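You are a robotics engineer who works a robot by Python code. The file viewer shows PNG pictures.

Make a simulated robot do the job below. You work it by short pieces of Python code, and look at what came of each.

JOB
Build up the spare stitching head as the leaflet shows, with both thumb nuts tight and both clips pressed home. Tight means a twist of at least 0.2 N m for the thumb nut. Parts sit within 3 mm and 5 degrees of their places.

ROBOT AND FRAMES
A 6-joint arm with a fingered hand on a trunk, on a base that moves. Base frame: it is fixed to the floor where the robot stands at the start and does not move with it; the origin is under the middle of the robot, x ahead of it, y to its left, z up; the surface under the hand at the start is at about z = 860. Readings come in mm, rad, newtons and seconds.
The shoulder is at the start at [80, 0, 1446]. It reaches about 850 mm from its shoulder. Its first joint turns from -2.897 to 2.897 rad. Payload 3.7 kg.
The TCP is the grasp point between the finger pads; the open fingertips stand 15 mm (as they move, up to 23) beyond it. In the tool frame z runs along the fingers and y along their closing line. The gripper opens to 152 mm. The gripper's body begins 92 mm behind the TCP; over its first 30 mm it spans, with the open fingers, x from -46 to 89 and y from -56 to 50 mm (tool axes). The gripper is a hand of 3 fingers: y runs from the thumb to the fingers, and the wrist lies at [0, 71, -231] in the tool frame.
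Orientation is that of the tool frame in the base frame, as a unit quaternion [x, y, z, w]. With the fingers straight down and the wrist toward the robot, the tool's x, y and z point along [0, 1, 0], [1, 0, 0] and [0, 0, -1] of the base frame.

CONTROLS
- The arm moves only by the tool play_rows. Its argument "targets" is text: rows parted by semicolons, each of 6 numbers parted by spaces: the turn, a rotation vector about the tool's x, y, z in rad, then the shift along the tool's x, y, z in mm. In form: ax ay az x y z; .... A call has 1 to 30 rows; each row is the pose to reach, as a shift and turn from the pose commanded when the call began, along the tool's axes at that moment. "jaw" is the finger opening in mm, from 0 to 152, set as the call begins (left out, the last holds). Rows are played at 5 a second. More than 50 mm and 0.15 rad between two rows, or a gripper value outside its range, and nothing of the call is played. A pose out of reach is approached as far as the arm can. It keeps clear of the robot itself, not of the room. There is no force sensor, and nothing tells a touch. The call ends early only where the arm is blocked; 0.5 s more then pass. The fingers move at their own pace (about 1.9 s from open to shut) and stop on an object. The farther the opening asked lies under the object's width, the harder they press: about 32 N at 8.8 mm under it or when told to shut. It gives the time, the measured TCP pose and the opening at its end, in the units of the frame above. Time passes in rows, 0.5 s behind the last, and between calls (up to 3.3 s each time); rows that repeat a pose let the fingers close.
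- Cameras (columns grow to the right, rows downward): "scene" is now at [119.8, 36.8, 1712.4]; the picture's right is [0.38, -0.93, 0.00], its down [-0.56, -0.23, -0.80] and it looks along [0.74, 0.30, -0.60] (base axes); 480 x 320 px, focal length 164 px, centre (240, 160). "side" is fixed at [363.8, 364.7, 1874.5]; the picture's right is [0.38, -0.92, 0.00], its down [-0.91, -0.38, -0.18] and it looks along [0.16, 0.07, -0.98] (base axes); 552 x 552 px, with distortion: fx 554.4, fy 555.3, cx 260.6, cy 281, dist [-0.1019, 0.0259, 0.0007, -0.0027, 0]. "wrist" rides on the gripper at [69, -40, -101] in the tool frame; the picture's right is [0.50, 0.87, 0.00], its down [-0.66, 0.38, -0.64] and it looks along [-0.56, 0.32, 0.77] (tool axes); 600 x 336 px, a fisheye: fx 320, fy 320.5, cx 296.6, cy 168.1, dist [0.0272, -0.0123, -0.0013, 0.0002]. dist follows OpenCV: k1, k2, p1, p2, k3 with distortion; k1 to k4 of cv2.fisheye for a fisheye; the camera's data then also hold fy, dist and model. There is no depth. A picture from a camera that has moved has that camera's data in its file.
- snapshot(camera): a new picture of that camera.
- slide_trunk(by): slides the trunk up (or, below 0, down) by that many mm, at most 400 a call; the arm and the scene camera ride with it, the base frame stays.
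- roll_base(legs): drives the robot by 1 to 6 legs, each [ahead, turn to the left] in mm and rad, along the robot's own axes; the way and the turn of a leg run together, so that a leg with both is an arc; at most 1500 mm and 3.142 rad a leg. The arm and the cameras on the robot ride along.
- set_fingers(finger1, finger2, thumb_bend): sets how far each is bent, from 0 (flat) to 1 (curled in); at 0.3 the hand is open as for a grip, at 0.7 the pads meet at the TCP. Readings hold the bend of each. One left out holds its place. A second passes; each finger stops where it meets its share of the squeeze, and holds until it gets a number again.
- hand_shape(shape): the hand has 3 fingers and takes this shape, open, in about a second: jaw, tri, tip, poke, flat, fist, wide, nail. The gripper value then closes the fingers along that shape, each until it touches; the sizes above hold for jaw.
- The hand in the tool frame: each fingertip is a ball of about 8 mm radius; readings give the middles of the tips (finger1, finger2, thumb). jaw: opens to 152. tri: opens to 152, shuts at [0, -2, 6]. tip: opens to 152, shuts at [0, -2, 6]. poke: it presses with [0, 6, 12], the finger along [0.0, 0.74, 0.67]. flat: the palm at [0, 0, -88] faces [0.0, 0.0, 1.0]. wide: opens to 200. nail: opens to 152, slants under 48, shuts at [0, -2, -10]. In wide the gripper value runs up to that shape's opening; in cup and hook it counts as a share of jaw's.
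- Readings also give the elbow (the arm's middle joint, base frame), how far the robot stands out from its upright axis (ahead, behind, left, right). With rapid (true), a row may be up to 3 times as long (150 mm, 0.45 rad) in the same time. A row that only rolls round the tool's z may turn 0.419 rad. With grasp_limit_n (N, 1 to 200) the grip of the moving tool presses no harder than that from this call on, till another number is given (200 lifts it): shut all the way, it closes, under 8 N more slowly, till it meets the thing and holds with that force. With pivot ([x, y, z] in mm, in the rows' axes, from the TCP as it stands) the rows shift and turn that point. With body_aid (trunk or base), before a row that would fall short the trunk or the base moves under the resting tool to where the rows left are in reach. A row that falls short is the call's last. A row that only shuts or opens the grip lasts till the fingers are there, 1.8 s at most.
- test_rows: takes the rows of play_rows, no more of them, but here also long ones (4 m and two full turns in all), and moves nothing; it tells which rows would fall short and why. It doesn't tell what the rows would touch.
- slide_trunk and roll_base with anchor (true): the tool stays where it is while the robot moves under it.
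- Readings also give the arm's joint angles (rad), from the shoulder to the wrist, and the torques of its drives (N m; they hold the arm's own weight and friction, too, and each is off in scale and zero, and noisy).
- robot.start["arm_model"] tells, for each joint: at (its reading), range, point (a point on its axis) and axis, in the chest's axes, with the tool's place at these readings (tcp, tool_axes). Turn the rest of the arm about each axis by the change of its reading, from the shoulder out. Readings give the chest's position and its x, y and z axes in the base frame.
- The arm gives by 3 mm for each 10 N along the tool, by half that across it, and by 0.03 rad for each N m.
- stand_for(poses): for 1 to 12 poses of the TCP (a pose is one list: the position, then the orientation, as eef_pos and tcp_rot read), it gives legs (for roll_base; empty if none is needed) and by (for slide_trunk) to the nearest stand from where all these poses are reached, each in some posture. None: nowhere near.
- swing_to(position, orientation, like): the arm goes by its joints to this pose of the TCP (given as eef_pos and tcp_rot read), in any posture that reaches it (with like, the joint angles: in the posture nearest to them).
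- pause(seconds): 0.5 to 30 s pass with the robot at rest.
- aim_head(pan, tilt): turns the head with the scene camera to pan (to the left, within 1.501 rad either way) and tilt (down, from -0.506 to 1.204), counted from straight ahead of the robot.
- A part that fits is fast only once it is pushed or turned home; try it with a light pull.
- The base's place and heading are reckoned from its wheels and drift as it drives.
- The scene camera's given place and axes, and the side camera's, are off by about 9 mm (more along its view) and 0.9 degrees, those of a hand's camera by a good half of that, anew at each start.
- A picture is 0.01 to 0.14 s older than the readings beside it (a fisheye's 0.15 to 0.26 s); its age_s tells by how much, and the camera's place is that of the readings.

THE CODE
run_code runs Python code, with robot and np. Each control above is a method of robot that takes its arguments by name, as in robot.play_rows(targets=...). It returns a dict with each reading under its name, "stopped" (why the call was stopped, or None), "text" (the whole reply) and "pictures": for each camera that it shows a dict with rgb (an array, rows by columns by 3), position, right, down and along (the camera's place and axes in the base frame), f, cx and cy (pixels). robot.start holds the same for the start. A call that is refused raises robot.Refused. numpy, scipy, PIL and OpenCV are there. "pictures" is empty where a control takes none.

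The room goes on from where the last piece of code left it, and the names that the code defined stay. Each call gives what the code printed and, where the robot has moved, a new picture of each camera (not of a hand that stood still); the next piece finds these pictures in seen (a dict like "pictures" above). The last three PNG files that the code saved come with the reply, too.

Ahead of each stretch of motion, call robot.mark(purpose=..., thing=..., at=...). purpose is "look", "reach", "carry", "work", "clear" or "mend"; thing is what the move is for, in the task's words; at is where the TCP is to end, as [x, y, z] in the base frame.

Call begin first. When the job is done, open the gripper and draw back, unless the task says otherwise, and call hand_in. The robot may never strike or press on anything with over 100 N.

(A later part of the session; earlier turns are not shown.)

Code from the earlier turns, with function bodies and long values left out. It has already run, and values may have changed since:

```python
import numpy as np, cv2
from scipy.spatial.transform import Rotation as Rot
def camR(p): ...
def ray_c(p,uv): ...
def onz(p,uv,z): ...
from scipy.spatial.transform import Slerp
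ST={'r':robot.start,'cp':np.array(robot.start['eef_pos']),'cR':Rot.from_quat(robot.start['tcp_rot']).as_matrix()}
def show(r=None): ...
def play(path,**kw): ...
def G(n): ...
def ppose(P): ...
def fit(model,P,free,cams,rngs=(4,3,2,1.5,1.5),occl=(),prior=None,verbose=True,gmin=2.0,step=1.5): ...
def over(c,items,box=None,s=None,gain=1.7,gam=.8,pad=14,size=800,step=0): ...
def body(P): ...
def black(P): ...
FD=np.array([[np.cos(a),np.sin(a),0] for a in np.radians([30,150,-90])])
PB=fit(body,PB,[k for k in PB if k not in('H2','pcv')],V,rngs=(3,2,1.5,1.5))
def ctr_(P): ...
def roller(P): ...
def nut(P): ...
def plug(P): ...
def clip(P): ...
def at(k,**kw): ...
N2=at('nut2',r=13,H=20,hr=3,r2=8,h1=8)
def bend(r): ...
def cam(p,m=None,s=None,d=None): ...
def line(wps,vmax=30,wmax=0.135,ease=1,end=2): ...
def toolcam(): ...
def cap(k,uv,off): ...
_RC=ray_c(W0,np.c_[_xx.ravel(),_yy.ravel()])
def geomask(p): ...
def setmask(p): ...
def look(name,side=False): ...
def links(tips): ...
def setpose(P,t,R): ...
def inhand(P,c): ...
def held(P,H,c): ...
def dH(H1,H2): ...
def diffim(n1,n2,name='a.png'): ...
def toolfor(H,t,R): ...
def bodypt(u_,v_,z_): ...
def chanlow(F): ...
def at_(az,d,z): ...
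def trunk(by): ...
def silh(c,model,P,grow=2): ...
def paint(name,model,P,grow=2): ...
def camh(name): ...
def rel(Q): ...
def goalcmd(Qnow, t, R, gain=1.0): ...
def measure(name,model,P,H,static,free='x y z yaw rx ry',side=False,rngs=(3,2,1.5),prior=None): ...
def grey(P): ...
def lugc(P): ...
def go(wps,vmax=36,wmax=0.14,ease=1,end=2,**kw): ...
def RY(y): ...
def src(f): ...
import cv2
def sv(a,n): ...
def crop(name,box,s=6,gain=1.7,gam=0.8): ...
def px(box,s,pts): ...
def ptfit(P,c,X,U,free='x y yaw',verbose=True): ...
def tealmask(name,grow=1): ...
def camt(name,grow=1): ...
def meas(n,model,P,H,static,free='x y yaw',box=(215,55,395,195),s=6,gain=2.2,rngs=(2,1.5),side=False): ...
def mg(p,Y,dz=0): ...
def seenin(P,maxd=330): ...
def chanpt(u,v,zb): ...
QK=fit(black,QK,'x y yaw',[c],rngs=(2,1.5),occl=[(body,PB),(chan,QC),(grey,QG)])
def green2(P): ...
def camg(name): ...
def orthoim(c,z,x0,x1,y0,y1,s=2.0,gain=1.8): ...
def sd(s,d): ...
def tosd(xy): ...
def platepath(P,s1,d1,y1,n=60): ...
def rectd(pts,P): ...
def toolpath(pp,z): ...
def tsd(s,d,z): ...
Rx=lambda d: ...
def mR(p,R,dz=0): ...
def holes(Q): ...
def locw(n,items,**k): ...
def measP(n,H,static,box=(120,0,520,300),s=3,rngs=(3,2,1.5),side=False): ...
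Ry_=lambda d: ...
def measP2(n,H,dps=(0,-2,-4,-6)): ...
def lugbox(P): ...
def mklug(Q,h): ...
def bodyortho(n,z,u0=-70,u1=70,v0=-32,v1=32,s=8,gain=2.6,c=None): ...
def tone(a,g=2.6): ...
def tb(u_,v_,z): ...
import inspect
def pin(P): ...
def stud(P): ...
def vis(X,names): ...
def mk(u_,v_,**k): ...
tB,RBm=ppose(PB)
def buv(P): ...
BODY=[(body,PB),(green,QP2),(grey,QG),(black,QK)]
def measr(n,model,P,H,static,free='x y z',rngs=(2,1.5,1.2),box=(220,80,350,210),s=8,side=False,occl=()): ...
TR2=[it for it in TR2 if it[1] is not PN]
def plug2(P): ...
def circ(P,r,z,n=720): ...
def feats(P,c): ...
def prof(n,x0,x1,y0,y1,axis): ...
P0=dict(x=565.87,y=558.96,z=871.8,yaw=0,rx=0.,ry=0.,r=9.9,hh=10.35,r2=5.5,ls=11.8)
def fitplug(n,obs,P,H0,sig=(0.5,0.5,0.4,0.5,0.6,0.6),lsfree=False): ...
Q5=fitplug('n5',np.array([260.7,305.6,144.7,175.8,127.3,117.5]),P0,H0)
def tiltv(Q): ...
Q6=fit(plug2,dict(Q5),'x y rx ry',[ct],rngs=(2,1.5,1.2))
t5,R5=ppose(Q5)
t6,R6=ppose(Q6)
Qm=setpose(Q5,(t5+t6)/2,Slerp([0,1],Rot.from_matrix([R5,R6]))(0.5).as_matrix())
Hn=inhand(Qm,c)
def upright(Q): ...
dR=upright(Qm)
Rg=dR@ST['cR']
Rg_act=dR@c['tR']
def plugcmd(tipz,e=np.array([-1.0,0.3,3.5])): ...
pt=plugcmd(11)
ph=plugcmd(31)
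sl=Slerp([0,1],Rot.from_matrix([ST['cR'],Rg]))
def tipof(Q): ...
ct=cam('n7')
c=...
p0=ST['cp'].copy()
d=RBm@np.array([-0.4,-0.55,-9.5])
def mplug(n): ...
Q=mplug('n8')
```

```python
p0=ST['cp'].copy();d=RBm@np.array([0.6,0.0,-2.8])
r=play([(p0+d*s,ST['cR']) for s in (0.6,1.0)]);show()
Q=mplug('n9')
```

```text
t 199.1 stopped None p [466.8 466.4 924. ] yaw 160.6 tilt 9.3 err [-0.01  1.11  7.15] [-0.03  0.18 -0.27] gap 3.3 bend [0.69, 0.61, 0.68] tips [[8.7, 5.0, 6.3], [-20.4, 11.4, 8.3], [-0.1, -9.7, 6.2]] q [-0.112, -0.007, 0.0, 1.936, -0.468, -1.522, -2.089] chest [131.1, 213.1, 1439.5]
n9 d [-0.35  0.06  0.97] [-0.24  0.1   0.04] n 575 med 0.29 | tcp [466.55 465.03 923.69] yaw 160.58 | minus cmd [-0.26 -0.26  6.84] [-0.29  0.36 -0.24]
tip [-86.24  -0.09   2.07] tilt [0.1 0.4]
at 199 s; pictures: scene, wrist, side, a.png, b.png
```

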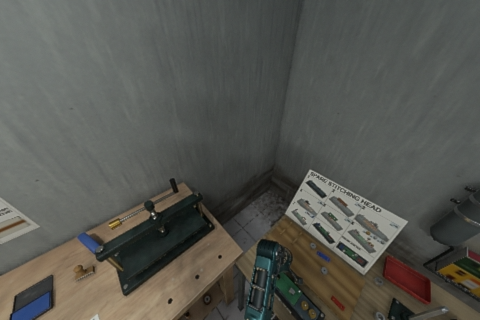

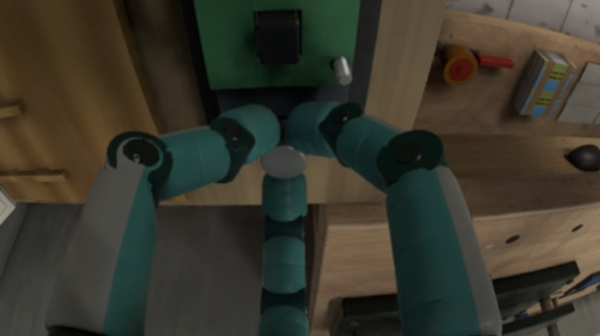

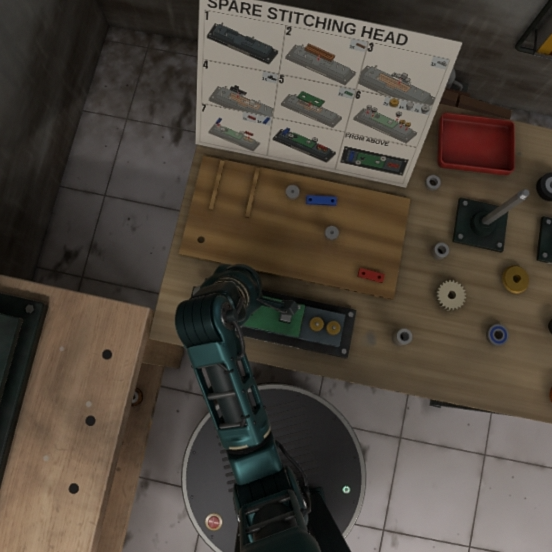

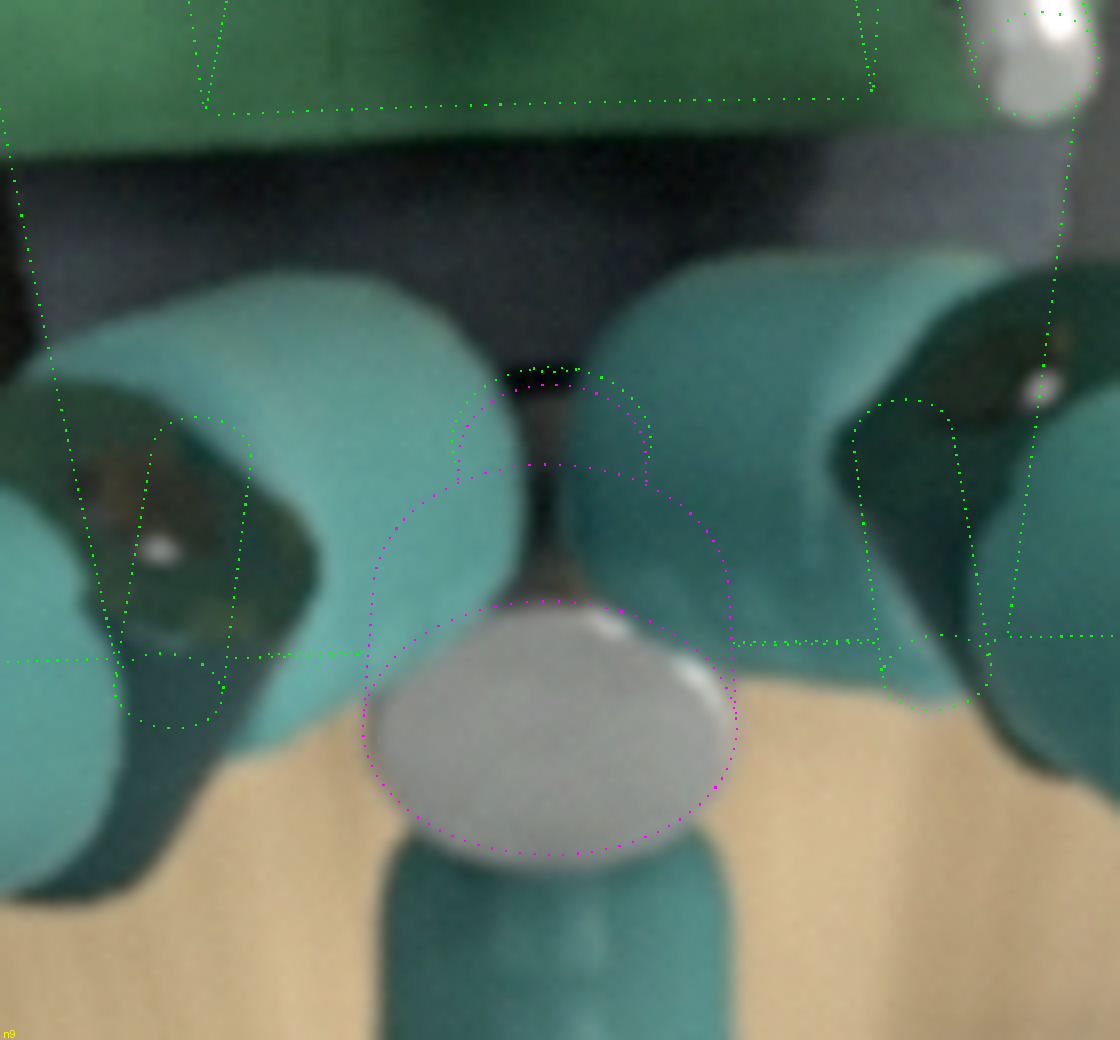

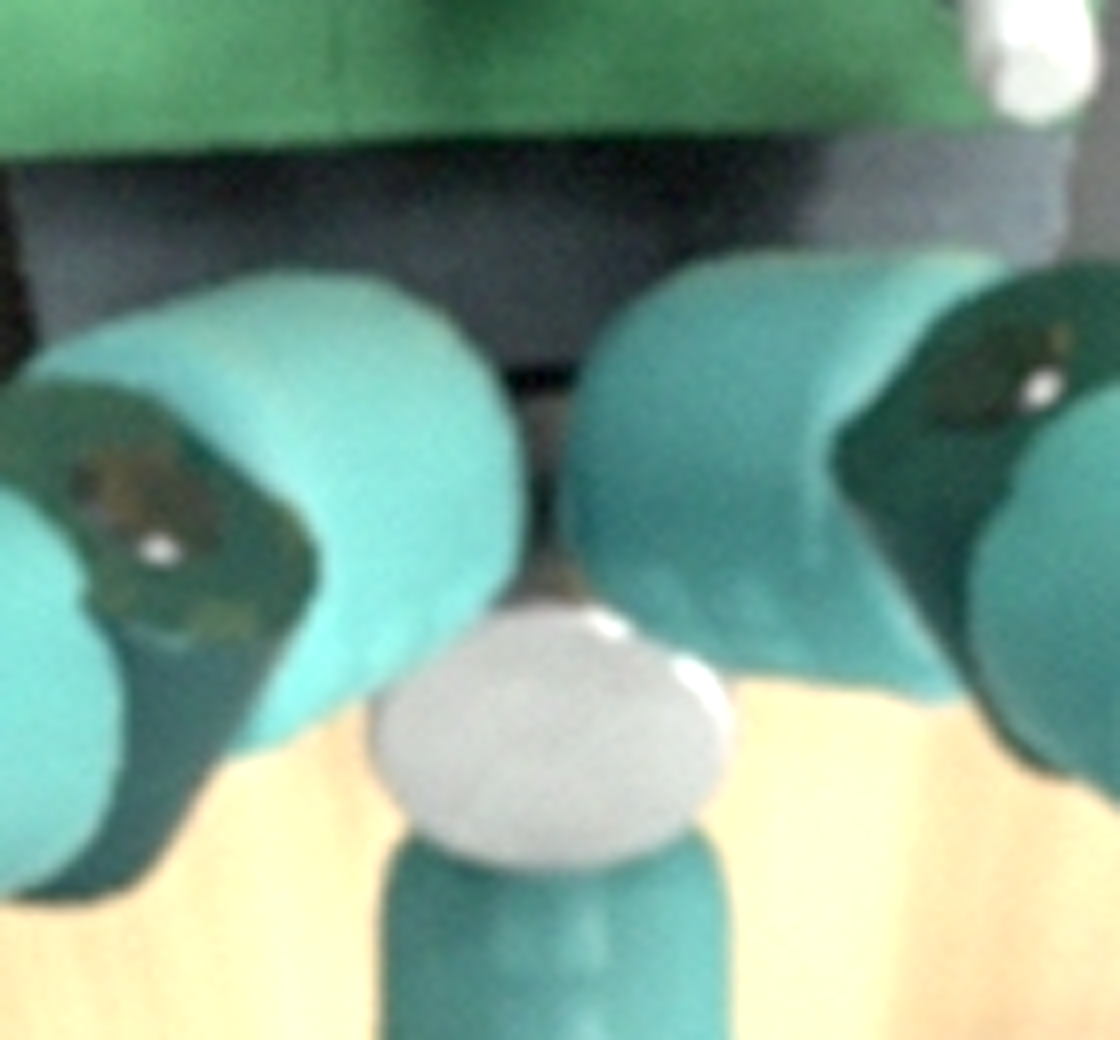

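```python
p0=ST['cp'].copy()
r=play([(p0+RBm@np.array(d),ST['cR']) for d in ([0.3,0,0.9],[1.5,0,1.0],[2.0,0,0.7])]);show()
Q=mplug('n10')
for n in ('n8','n9','n10'):
    v=prof(n,282,285,104,186,1);print(n,np.round(v.mean(1)).astype(int))
```

```text
t 199.9 stopped None p [467.1 465.4 920.1] yaw 160.6 tilt 9.3 err [-0.07  2.08  2.55] [-0.16  0.37 -0.25] gap 3.3 bend [0.69, 0.61, 0.68] tips [[8.7, 5.0, 6.3], [-20.4, 11.4, 8.3], [-0.1, -9.7, 6.2]] q [-0.108, -0.01, 0.0, 1.934, -0.466, -1.517, -2.093] chest [131.5, 213.3, 1439.5]
n10 d [-0.38 -0.11  2.58] [-0.13  0.09  0.11] n 559 med 0.28 | tcp [466.65 463.56 923.09] yaw 160.58 | minus cmd [-0.52  0.23  5.54] [-0.39  0.45 -0.23]
tip [-84.74  -0.31   1.46] tilt [0.1 0.5]
n8 [18 17 17 17 17 13  6  3  2  2  2  2  3  8 17 21 22 21 20 19 19 17 17 15 12 10 10 10 10 10 10 11 13 15 15 16 19 19 19 21 30 47 62 70 70 67 66 66 66 67 67 67 68 69 68 67 67 66 66 67 69 69 68 69 68 66
 65 63 62 60 59 56 48 38 34 35 36 36 37 39 40 40]
n9 [16 15 15 15 15 15 16 15 15 15 14  8  3  1  4 11 18 19 19 18 18 17 17 15 14 12 11 10 10 10 11 11 12 13 15 18 20 23 23 23 30 44 59 69 70 70 70 69 70 70 70 71 72 73 73 73 72 72 71 71 72 73 74 73 73 71
 71 70 69 67 65 64 62 57 48 41 37 36 37 37 39 41]
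n10 [11 12 12 13 13 13 12 13 13 12 12 12 11 11 13 15 16 15 15 15 14 13 13 12 11 10  9  9  9  8  9  9 10 12 14 15 17 18 18 19 22 33 48 61 64 63 62 62 62 62 63 64 64 64 65 65 64 63 63 63 65 66 65 65 64 64
 63 62 61 59 57 56 52 45 35 31 31 33 34 35 36 37]
at 200 s; pictures: scene, wrist, side, a.png, b.png
```

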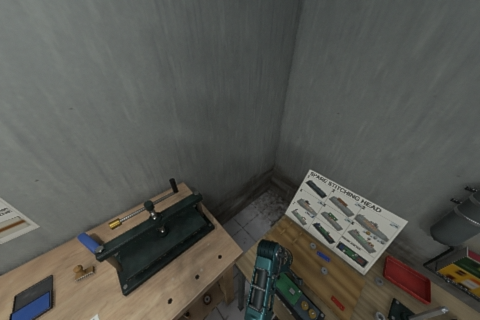

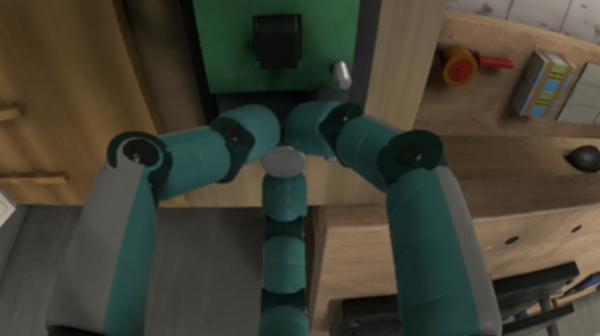

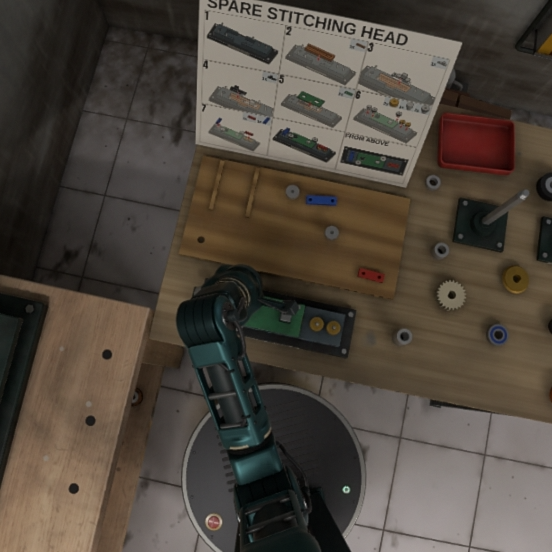

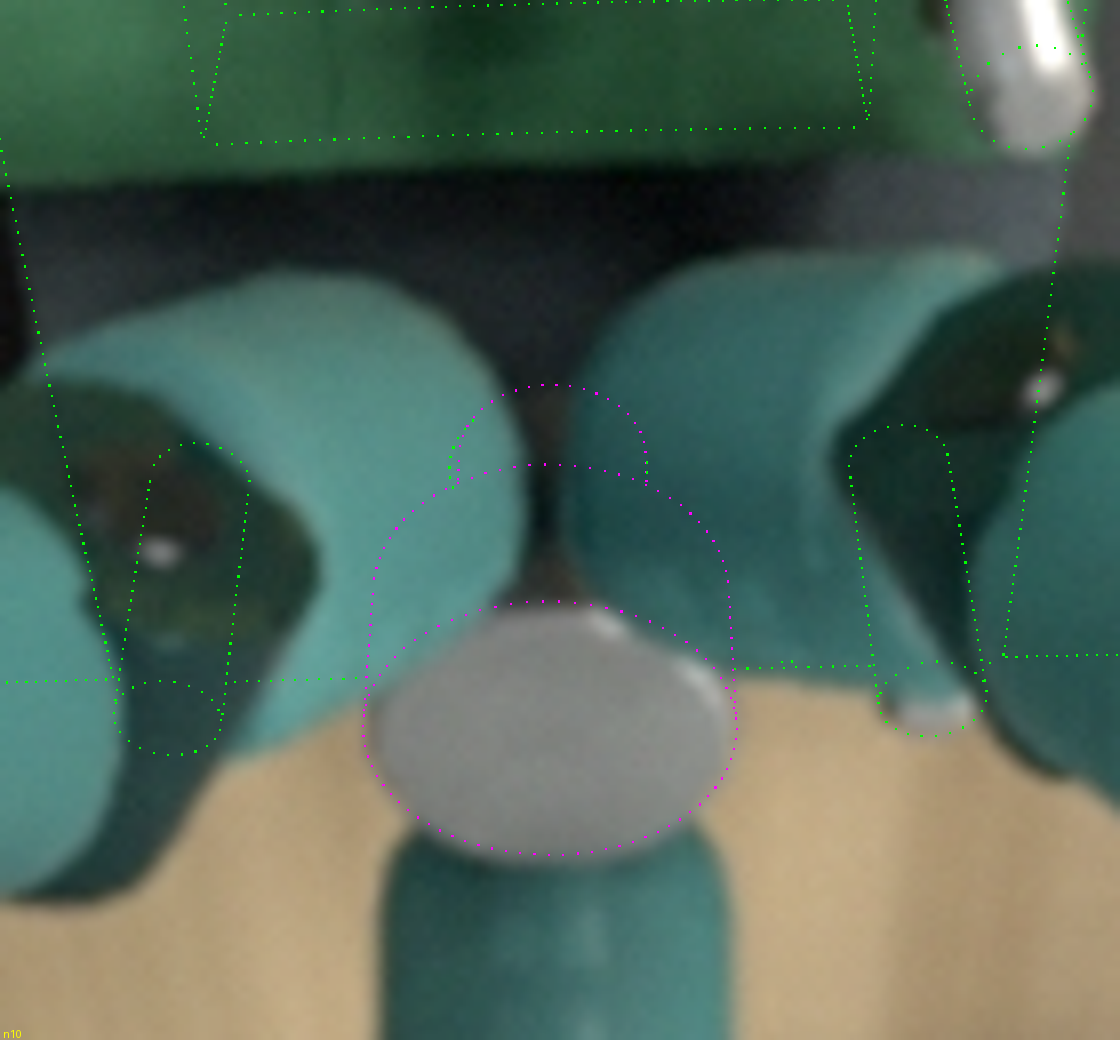

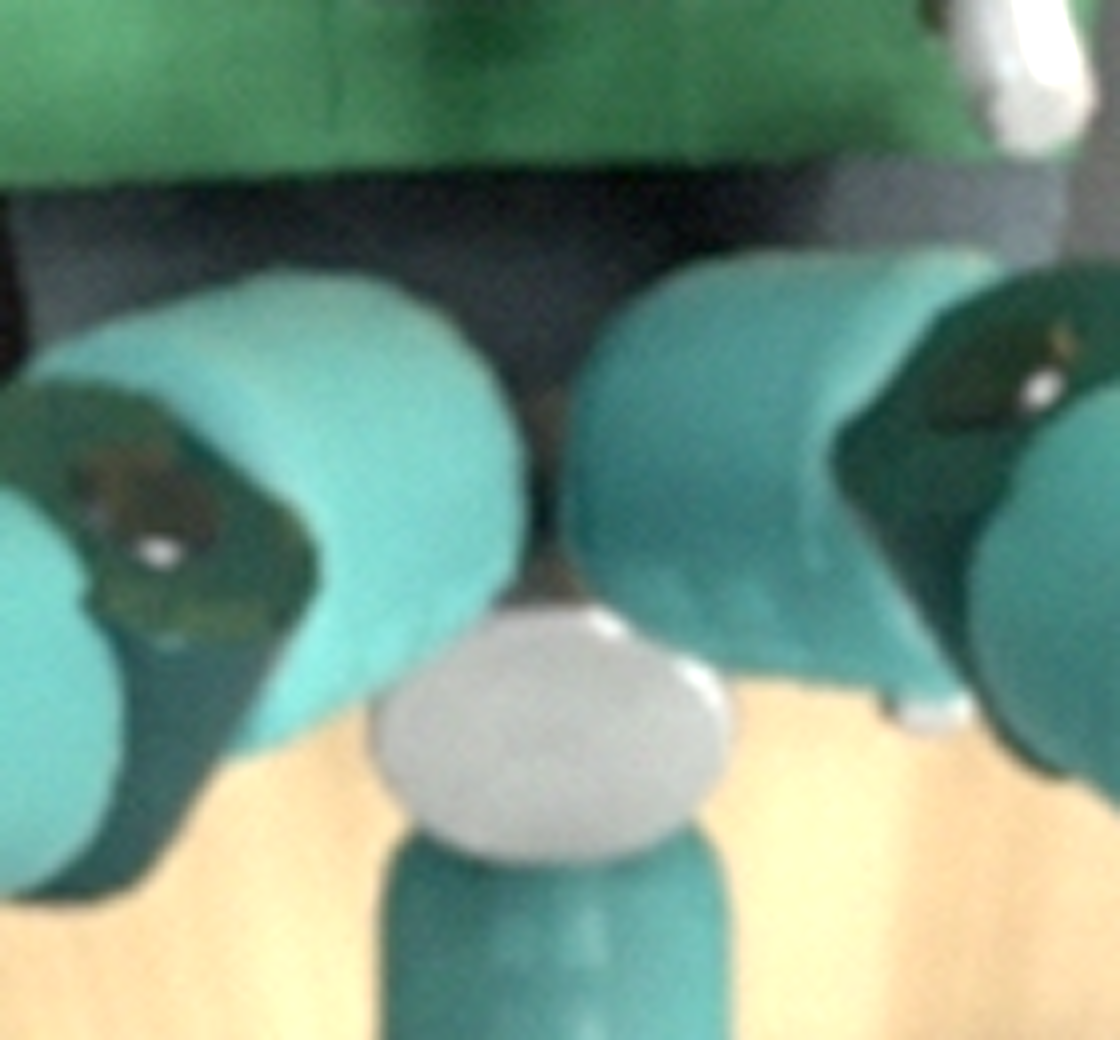

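```python
p0=ST['cp'].copy()
r=play([(p0+RBm@np.array(d),ST['cR']) for d in ([-0.1,0.1,-1.2],[-0.2,0.1,-2.6],[-0.2,0.1,-3.5])]);show()
Q=mplug('n11')
for n in ('n10','n11'):
    v=prof(n,282,285,104,186,1);print(n,np.round(v.mean(1)).astype(int))
```

```text
t 200.8 stopped None p [465.8 464.5 918.7] yaw 160.6 tilt 9.3 err [-1.43  0.96  4.65] [-0.09  0.27 -0.26] gap 3.4 bend [0.69, 0.61, 0.68] tips [[8.7, 5.0, 6.3], [-20.4, 11.4, 8.3], [-0.1, -9.7, 6.2]] q [-0.108, -0.012, 0.0, 1.923, -0.468, -1.506, -2.087] chest [131.3, 213.2, 1439.5]
n11 d [-0.76  0.73  2.33] [-0.17  0.09  0.07] n 565 med 0.26 | tcp [467.09 463.59 920.02] yaw 160.52 | minus cmd [-0.14  0.05  5.97] [-0.37  0.4  -0.29]
tip [-84.69   0.16  -1.61] tilt [0.1 0.4]
n10 [11 12 12 13 13 13 12 13 13 12 12 12 11 11 13 15 16 15 15 15 14 13 13 12 11 10  9  9  9  8  9  9 10 12 14 15 17 18 18 19 22 33 48 61 64 63 62 62 62 62 63 64 64 64 65 65 64 63 63 63 65 66 65 65 64 64
 63 62 61 59 57 56 52 45 35 31 31 33 34 35 36 37]
n11 [ 8  8  9  9 10 11 11 11 10 10  8  9  8  7  6  6  6  6  8 10 10 10 11 11 10  8  9  9  9  8  9  9 10 11 12 13 15 16 16 18 21 31 48 59 63 61 61 62 62 63 63 64 64 65 65 65 64 63 62 63 65 65 66 65 64 64
 63 61 60 59 57 55 52 45 35 31 33 33 35 35 36 36]
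at 201 s; pictures: scene, wrist, side, a.png, b.png
```

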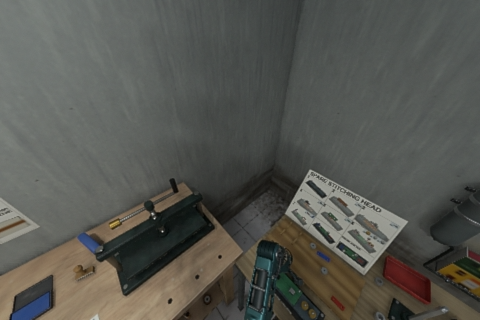

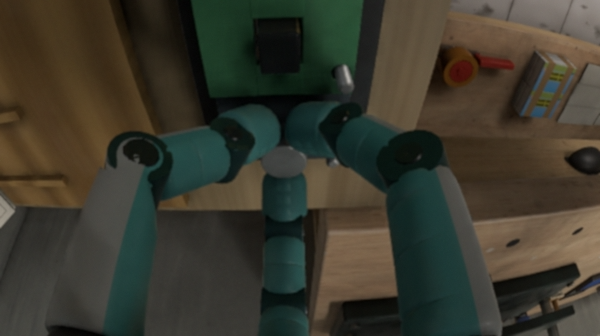

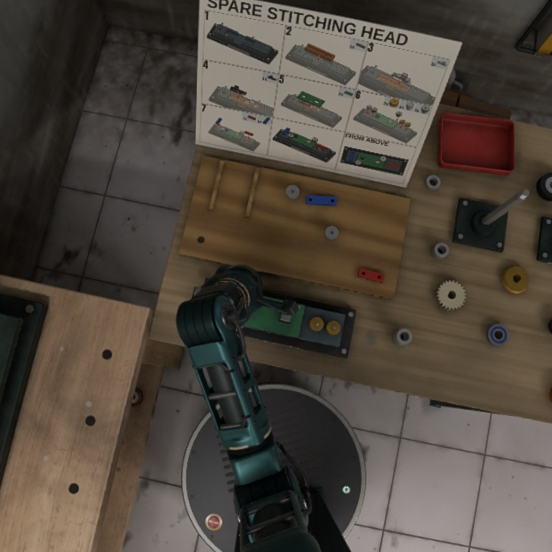

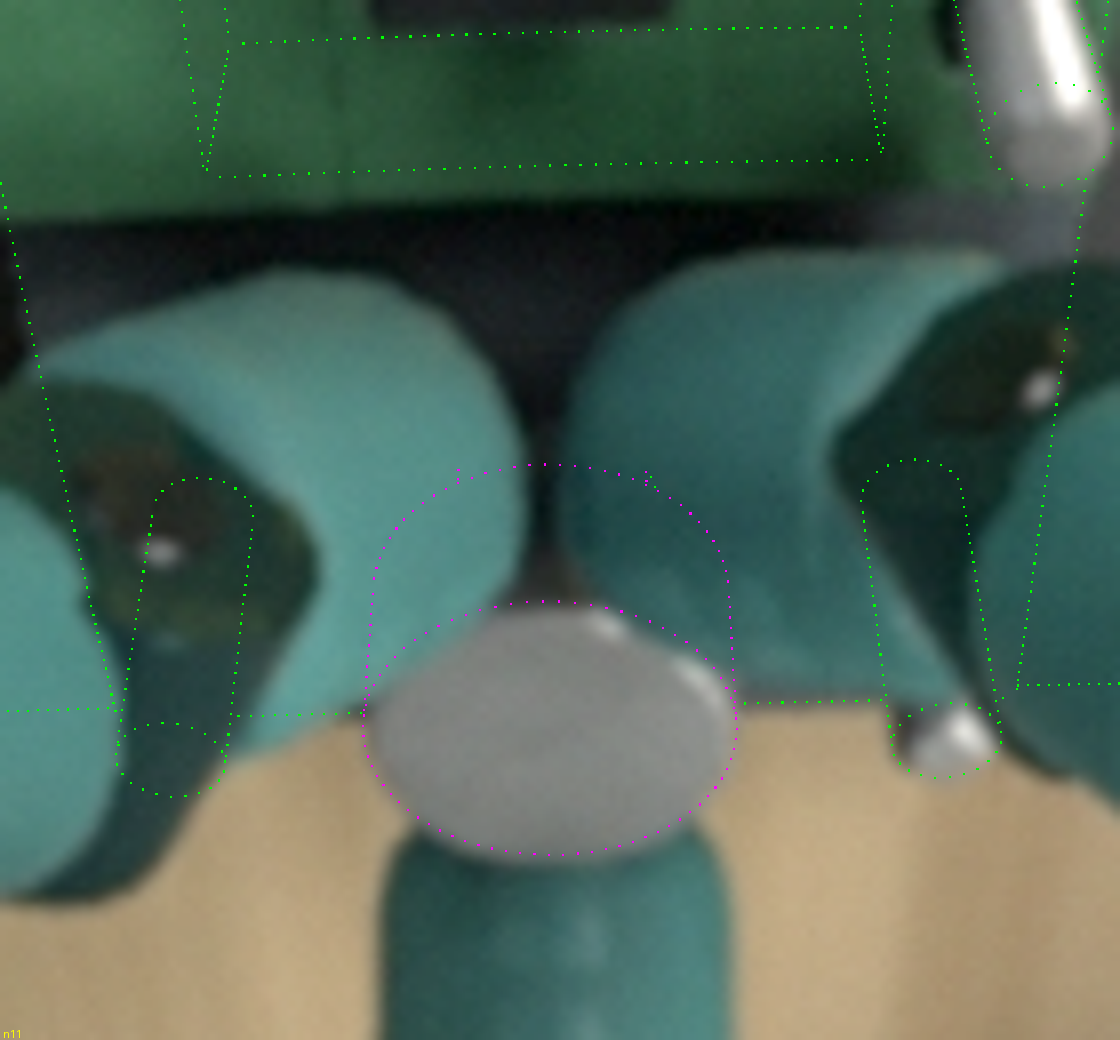

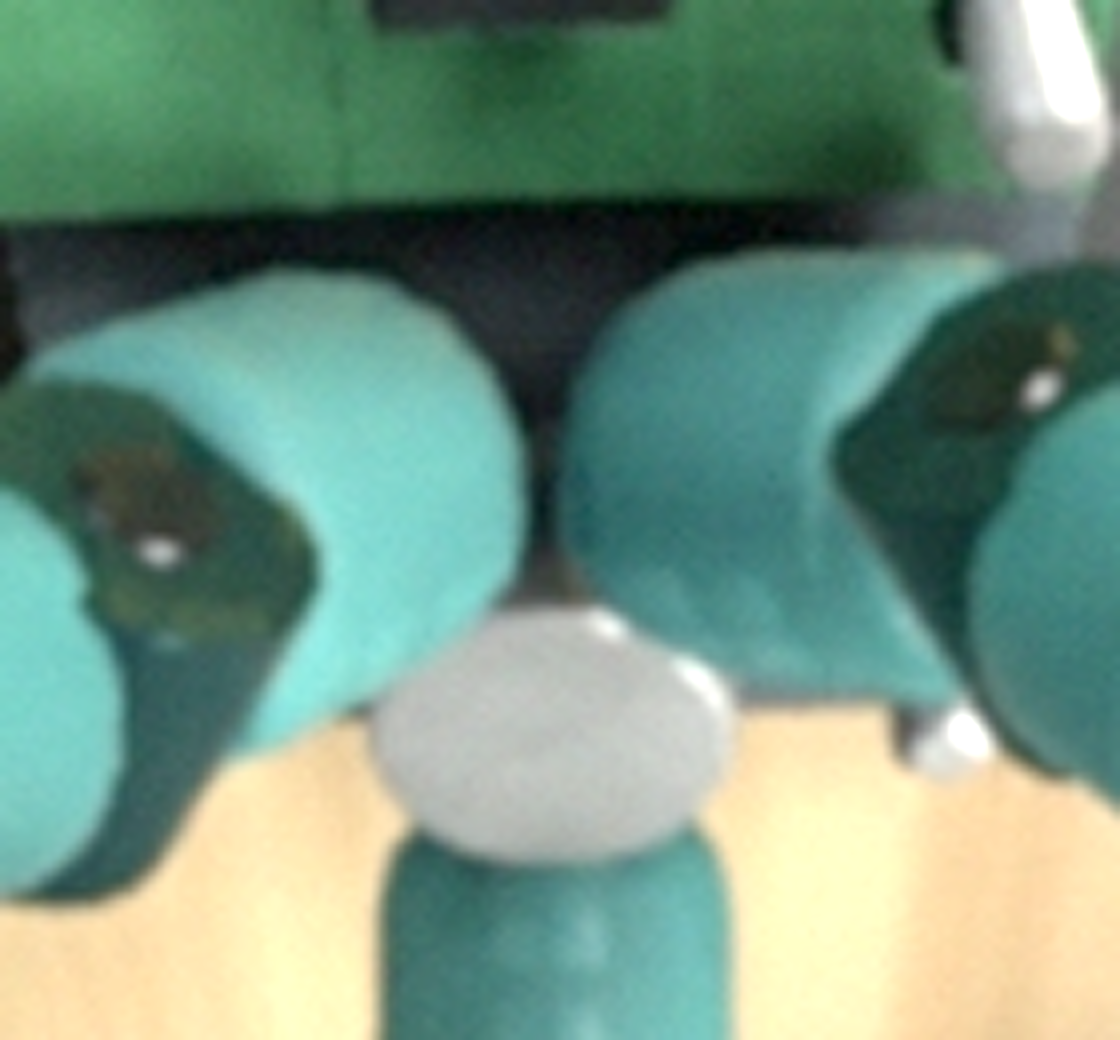

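```python
p0=ST['cp'].copy()
r=play([(p0+RBm@np.array(d),ST['cR']) for d in ([0,0,-1.5],[0,0,-2.8],[0,0,-3.3])]);show()
robot.mark(purpose='clear',thing='silver plug',at=[float(p0[0]),float(p0[1]),950.])
r=robot.set_fingers(finger1=bend(14.),finger2=bend(26.),thumb_bend=bend(14.));ST['r']=r;show()
look('n12');c=locw('n12',TR2+BODY)
X=bodypt(-87.06,0,0);QN=dict(P0,x=X[0],y=X[1],z=X[2])
ct=cam('n12');ct['fm']=np.zeros_like(ct['fm'])
sv(over(ct,[(plug2,QN),(body,PB)],box=(215,70,355,200),s=8),'a.png')
```

```text
t 201.6 stopped None p [467.5 464.1 915.7] yaw 160.6 tilt 9.3 err [0.27 0.56 4.95] [-0.09  0.27 -0.26] gap 3.4 bend [0.69, 0.61, 0.68] tips [[8.7, 5.0, 6.3], [-20.4, 11.4, 8.3], [-0.1, -9.7, 6.2]] q [-0.108, -0.014, 0.0, 1.911, -0.469, -1.494, -2.08] chest [131.4, 213.2, 1439.5]
t 202.6 stopped None p [467.6 463.9 916.2] yaw 160.6 tilt 9.3 err [0.37 0.36 5.45] [-0.09  0.27 -0.26] gap 12.8 bend [0.66, 0.6, 0.66] tips [[13.7, 8.0, 6.1], [-23.8, 13.7, 6.7], [-0.3, -15.7, 6.3]] q [-0.108, -0.012, 0.0, 1.913, -0.469, -1.496, -2.08] chest [131.3, 213.0, 1439.5]
n12 d [-1.14  0.62  0.75] [-0.23  0.15  0.08] n 539 med 0.29 | tcp [467.2  463.68 915.77] yaw 160.52 | minus cmd [-0.03  0.14  5.02] [-0.43  0.27 -0.29]
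at 203 s; pictures: scene, wrist, side, a.png
```

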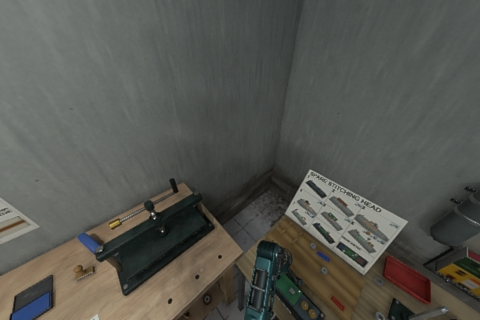

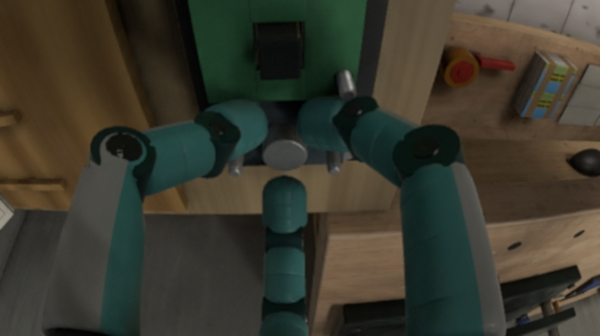

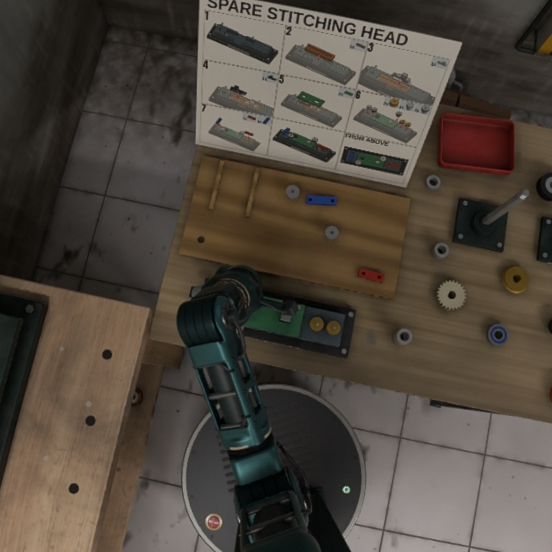

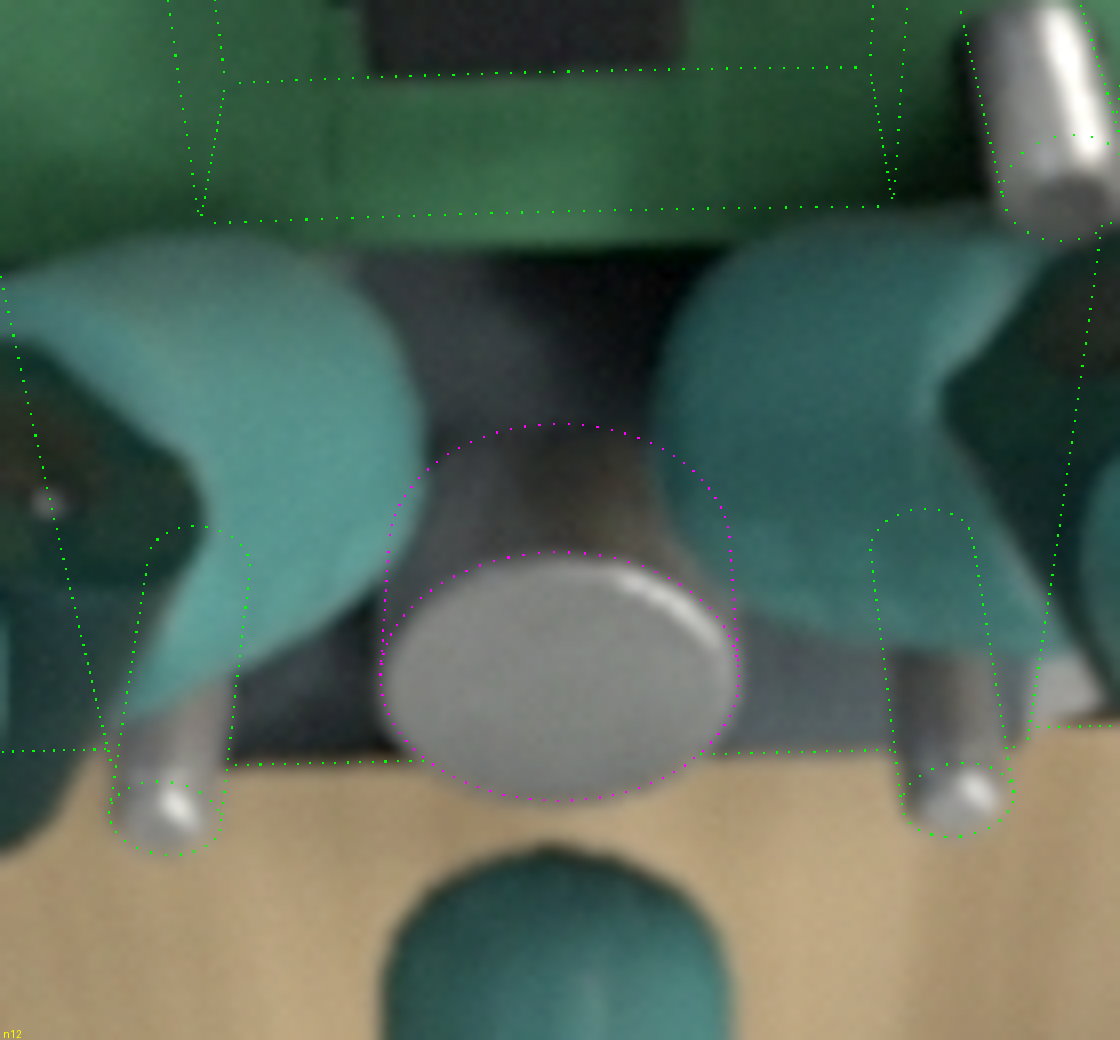

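```python
BODY.append((plug2,QN))
print(robot.start['arm_model'])
```

```text
{'at': [-0.06737, 0.87528, 0.0, 0.43808, 0.04782, -2.0101, 0.07208], 'range': [[-2.86234, 2.86234], [-1.15192, 2.16421], [0.0, 0.0], [0.03491, 2.56563], [-2.86234, 2.86234], [-2.00713, 0.95993], [-3.00197, 3.00197]], 'point': [[79.9, 0.0, 98.3], [79.9, 0.0, 0.1], [158.4, 5.3, -65.5], [363.8, 19.1, -191.7], [435.7, 24.0, -246.9], [607.4, 35.6, -292.2], [562.4, 35.6, -345.8]], 'axis': [[0.0, 0.0, -1.0], [0.0673, -0.9977, 0.0], [0.0, 0.0, 0.0], [0.0673, -0.9977, 0.0], [0.9649, 0.0651, -0.2545], [0.0551, -0.9974, -0.0463], [-0.6428, 0.0001, -0.7661]], 'slides': [False, False, False, False, False, False, False], 'tcp': [536.7, 35.6, -522.8], 'tool_axes': [[0.0, 1.0, 0.0001], [1.0, 0.0, 0.0], [0.0, 0.0001, -1.0]]}
at 203 s; pictures: none, as the robot has not moved
```

```python
sv(crop('y12',(50,70,520,336),2.6,2.6),'a.png')
c=cam('y12');print(c['tR'].T@(c['position']-c['tp']))
```

```text
[  69.64  -33.94 -101.75]
at 203 s; pictures: a.png
```

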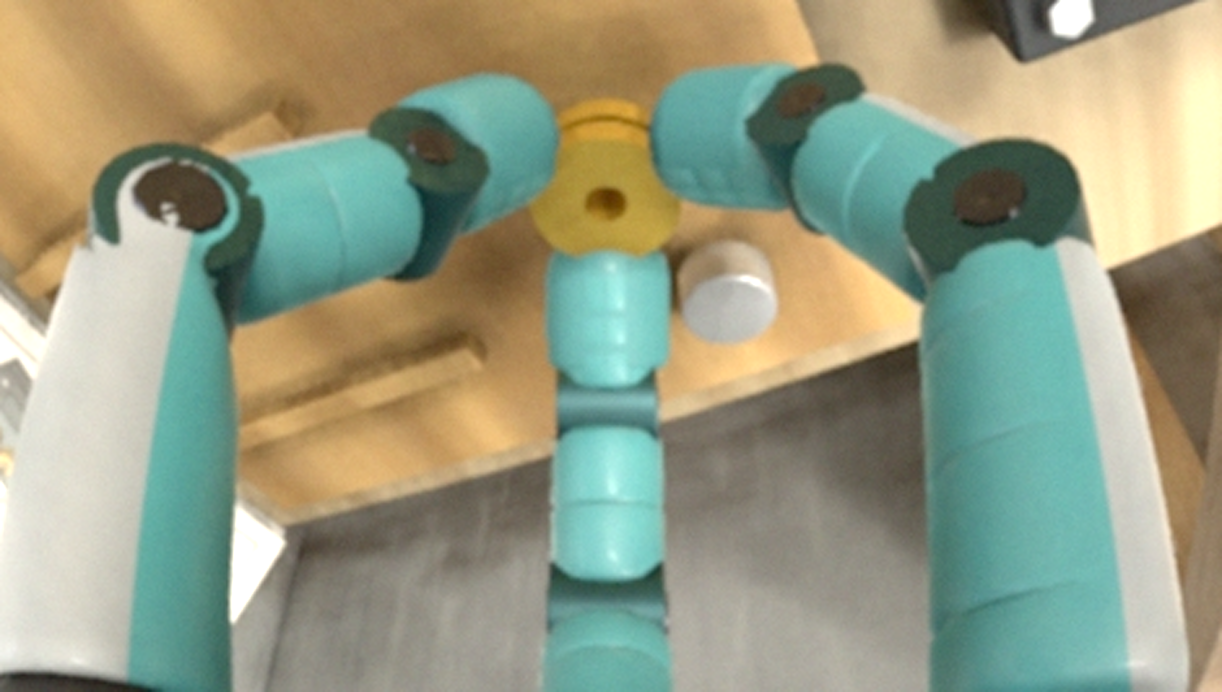

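```python
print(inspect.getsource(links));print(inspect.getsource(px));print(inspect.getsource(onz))
c=cam('y12')
def ray(c,U):
    X=onz(c,np.array([U],float),c['position'][2]-100)[0];d=X-c['position'];return d/np.linalg.norm(d)
o=c['tR'].T@(c['position']-c['tp'])
for nm,er,pts in [('thumb',np.array([0,-1.,0]),[(432,146),(180,197)]),('f1',np.array([0.866,0.5,0]),[(801,99),(990,197)])]:
    et=np.cross([0,0,1.],er);et*=np.sign(et@o)
    for pt in pts:
        U=px((50,70,520,336),2.6,[pt])[0];d=c['tR'].T@ray(c,U)
        for w in (9.,11.):
            s=(w-o@et)/(d@et);X=o+s*d;print(nm,pt,w,'r %.1f z %.1f'%(X@er,X[2]))
```

```text
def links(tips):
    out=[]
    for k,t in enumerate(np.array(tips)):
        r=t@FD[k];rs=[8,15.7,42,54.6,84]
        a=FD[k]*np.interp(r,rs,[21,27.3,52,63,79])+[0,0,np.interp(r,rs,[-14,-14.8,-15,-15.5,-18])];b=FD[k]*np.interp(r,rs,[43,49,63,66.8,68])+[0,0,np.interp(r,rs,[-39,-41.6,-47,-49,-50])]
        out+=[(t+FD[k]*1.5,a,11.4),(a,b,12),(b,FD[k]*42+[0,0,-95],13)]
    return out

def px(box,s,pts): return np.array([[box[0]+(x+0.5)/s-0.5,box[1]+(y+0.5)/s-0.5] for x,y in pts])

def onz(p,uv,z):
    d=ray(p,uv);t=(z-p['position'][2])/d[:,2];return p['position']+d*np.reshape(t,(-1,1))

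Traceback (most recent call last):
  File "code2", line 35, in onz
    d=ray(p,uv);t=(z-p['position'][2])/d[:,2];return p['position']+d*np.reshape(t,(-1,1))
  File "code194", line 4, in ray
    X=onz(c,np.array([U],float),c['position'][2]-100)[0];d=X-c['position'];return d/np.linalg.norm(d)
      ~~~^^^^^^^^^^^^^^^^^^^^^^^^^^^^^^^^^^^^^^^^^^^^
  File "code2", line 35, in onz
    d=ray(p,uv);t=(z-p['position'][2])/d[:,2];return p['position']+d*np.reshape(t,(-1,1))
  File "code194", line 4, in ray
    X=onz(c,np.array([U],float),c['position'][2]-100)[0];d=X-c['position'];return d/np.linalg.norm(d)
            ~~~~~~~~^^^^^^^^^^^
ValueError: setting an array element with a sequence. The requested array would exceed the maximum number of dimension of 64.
at 203 s; pictures: none, as the robot has not moved
```

```python
def ray(p,uv): return ray_c(p,uv)@camR(p).T
c=cam('y12')
o=c['tR'].T@(c['position']-c['tp'])
for nm,er,pts_ in [('thumb',np.array([0,-1.,0]),[(432,146),(180,197)]),('f1',np.array([0.866,0.5,0]),[(801,99),(990,197)])]:
    et=np.cross([0,0,1.],er);et*=np.sign(et@o)
    for pt in pts_:
        U=px((50,70,520,336),2.6,[pt]);d=c['tR'].T@ray(c,U)[0]
        for w in (9.,11.):
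            s=(w-o@et)/(d@et);X=o+s*d;print(nm,pt,w,'r %.1f z %.1f'%(X@er,X[2]))
# outline of the finger tips: fit a capsule in the tool frame
def capmask(c,A,B_,rad):
    D=_RC@camR(c).T@c['tR'];o=c['tR'].T@(c['position']-c['tp']);m=np.zeros(len(D),bool)
    for t in np.linspace(0,1,15):
        X=A+(B_-A)*t-o;s=D@X;m|=(s>0)&(X@X-s*s<rad*rad)
    return m.reshape(336,600)
im=np.clip(255*(G('y12')['rgb']/255.*2.4)**0.8,0,255).astype(np.uint8);S=6;b=(170,80,400,260)
big=cv2.resize(im[b[1]:b[3],b[0]:b[2]],None,fx=S,fy=S,interpolation=cv2.INTER_CUBIC)
for k in range(3):
    for (ra,za,rb,zb,rad,col) in [(22.4,5.3,29,-15,10.4,(255,0,255)),(19.5,4.5,29,-15,10.4,(255,255,0))]:
        m=capmask(c,FD[k]*ra+[0,0,za],FD[k]*rb+[0,0,zb],rad)[b[1]:b[3],b[0]:b[2]].astype(np.float32)
        m=(cv2.resize(cv2.GaussianBlur(m,(0,0),0.8),None,fx=S,fy=S,interpolation=cv2.INTER_CUBIC)>0.5).astype(np.uint8)
        cs,_=cv2.findContours(m,cv2.RETR_LIST,cv2.CHAIN_APPROX_NONE);cv2.drawContours(big,cs,-1,col,1)
sv(big,'a.png')
```

```text
thumb (432, 146) 9.0 r 28.9 z -13.8
thumb (432, 146) 11.0 r 29.1 z -16.7
thumb (180, 197) 9.0 r 51.9 z -39.9
thumb (180, 197) 11.0 r 51.3 z -42.0
f1 (801, 99) 9.0 r 35.9 z -8.6
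f1 (801, 99) 11.0 r 36.1 z -11.9
f1 (990, 197) 9.0 r 50.7 z -40.2
f1 (990, 197) 11.0 r 50.4 z -42.4
at 203 s; pictures: a.png
```

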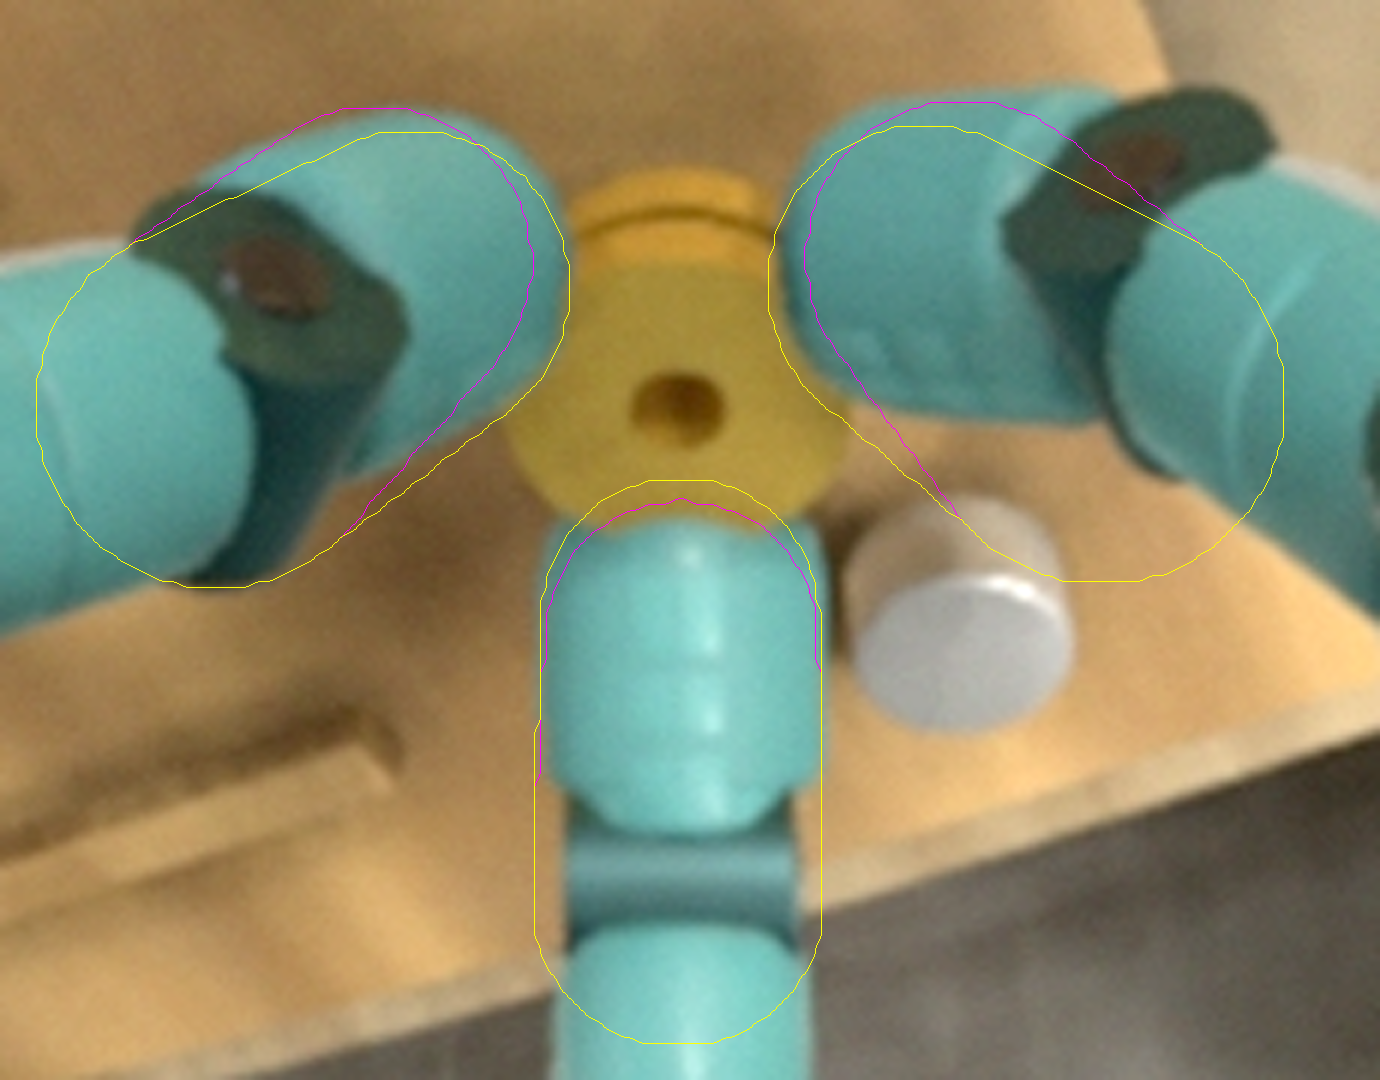

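```python
p0=ST['cp'].copy();Rt=ST['cR']
r=play([(p0+[0,0,z],Rt) for z in (3,11,22,32)]);show()
Rg=RY(160.5);pN=np.r_[ctr_(N2)[:2],912.]
robot.mark(purpose='reach',thing='thumb nut',at=[float(pN[0]),float(pN[1]),892.5])
p0=ST['cp'].copy();sl=Slerp([0,1],Rot.from_matrix([Rt,Rg]))
r=go([(np.r_[(p0+(pN-p0)*0.15)[:2],948],sl(0.25).as_matrix()),(np.r_[(p0+(pN-p0)*0.6)[:2],944],sl(0.9).as_matrix()),(np.r_[(p0+(pN-p0)*0.97)[:2],921],Rg),(pN,Rg)],vmax=40,end=3,jaw=32)
look('t1',True)
c=locw('t1',TR2+BODY)
N2f=fit(nut,dict(N2),'x y',[camt('t1')],rngs=(2,1.5));print('nut minus tcp',ctr_(N2f)-c['tp'])
sv(over(cam('t1'),TR2+BODY,box=(150,20,450,260),s=4),'a.png');sv(crop('t1',(240,80,330,170),12,2.4),'b.png')
```

```text
t 203.9 stopped None p [466.9 465.4 947.4] yaw 160.5 tilt 9.3 err [-0.33  1.86  4.65] [-0.1   0.28 -0.32] gap 12.8 bend [0.66, 0.6, 0.66] tips [[13.7, 8.0, 6.1], [-23.8, 13.7, 6.7], [-0.3, -15.7, 6.3]] q [-0.11, 0.009, 0.0, 2.011, -0.468, -1.604, -2.135] chest [131.3, 213.1, 1439.5]
t 206.1 stopped None p [666.4 338.  915.5] yaw 160.5 tilt 0.0 err [-0.87  0.63  3.5 ] [ 0.    0.   -0.04] gap 32.5 bend [0.62, 0.62, 0.62] tips [[20.7, 12.2, 6.5], [-21.2, 11.8, 5.3], [0.3, -25.4, 6.1]] q [0.375, 0.36, 0.0, 1.389, -0.398, -1.173, -2.506] chest [131.4, 213.0, 1439.5]
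t1 d [0.5  0.26 0.34] [ 0.02  0.28 -0.  ] n 1303 med 0.38 | tcp [666.91 337.53 914.72] yaw 160.42 | minus cmd [-0.36  0.16  2.72] [ 0.06  0.35 -0.08]
nut x=667.38(0.08) y=337.12(0.09) | [('t1', 112, 0.23)]
nut minus tcp [  0.47  -0.41 -46.42]
at 206 s; pictures: scene, wrist, side, a.png, b.png
```

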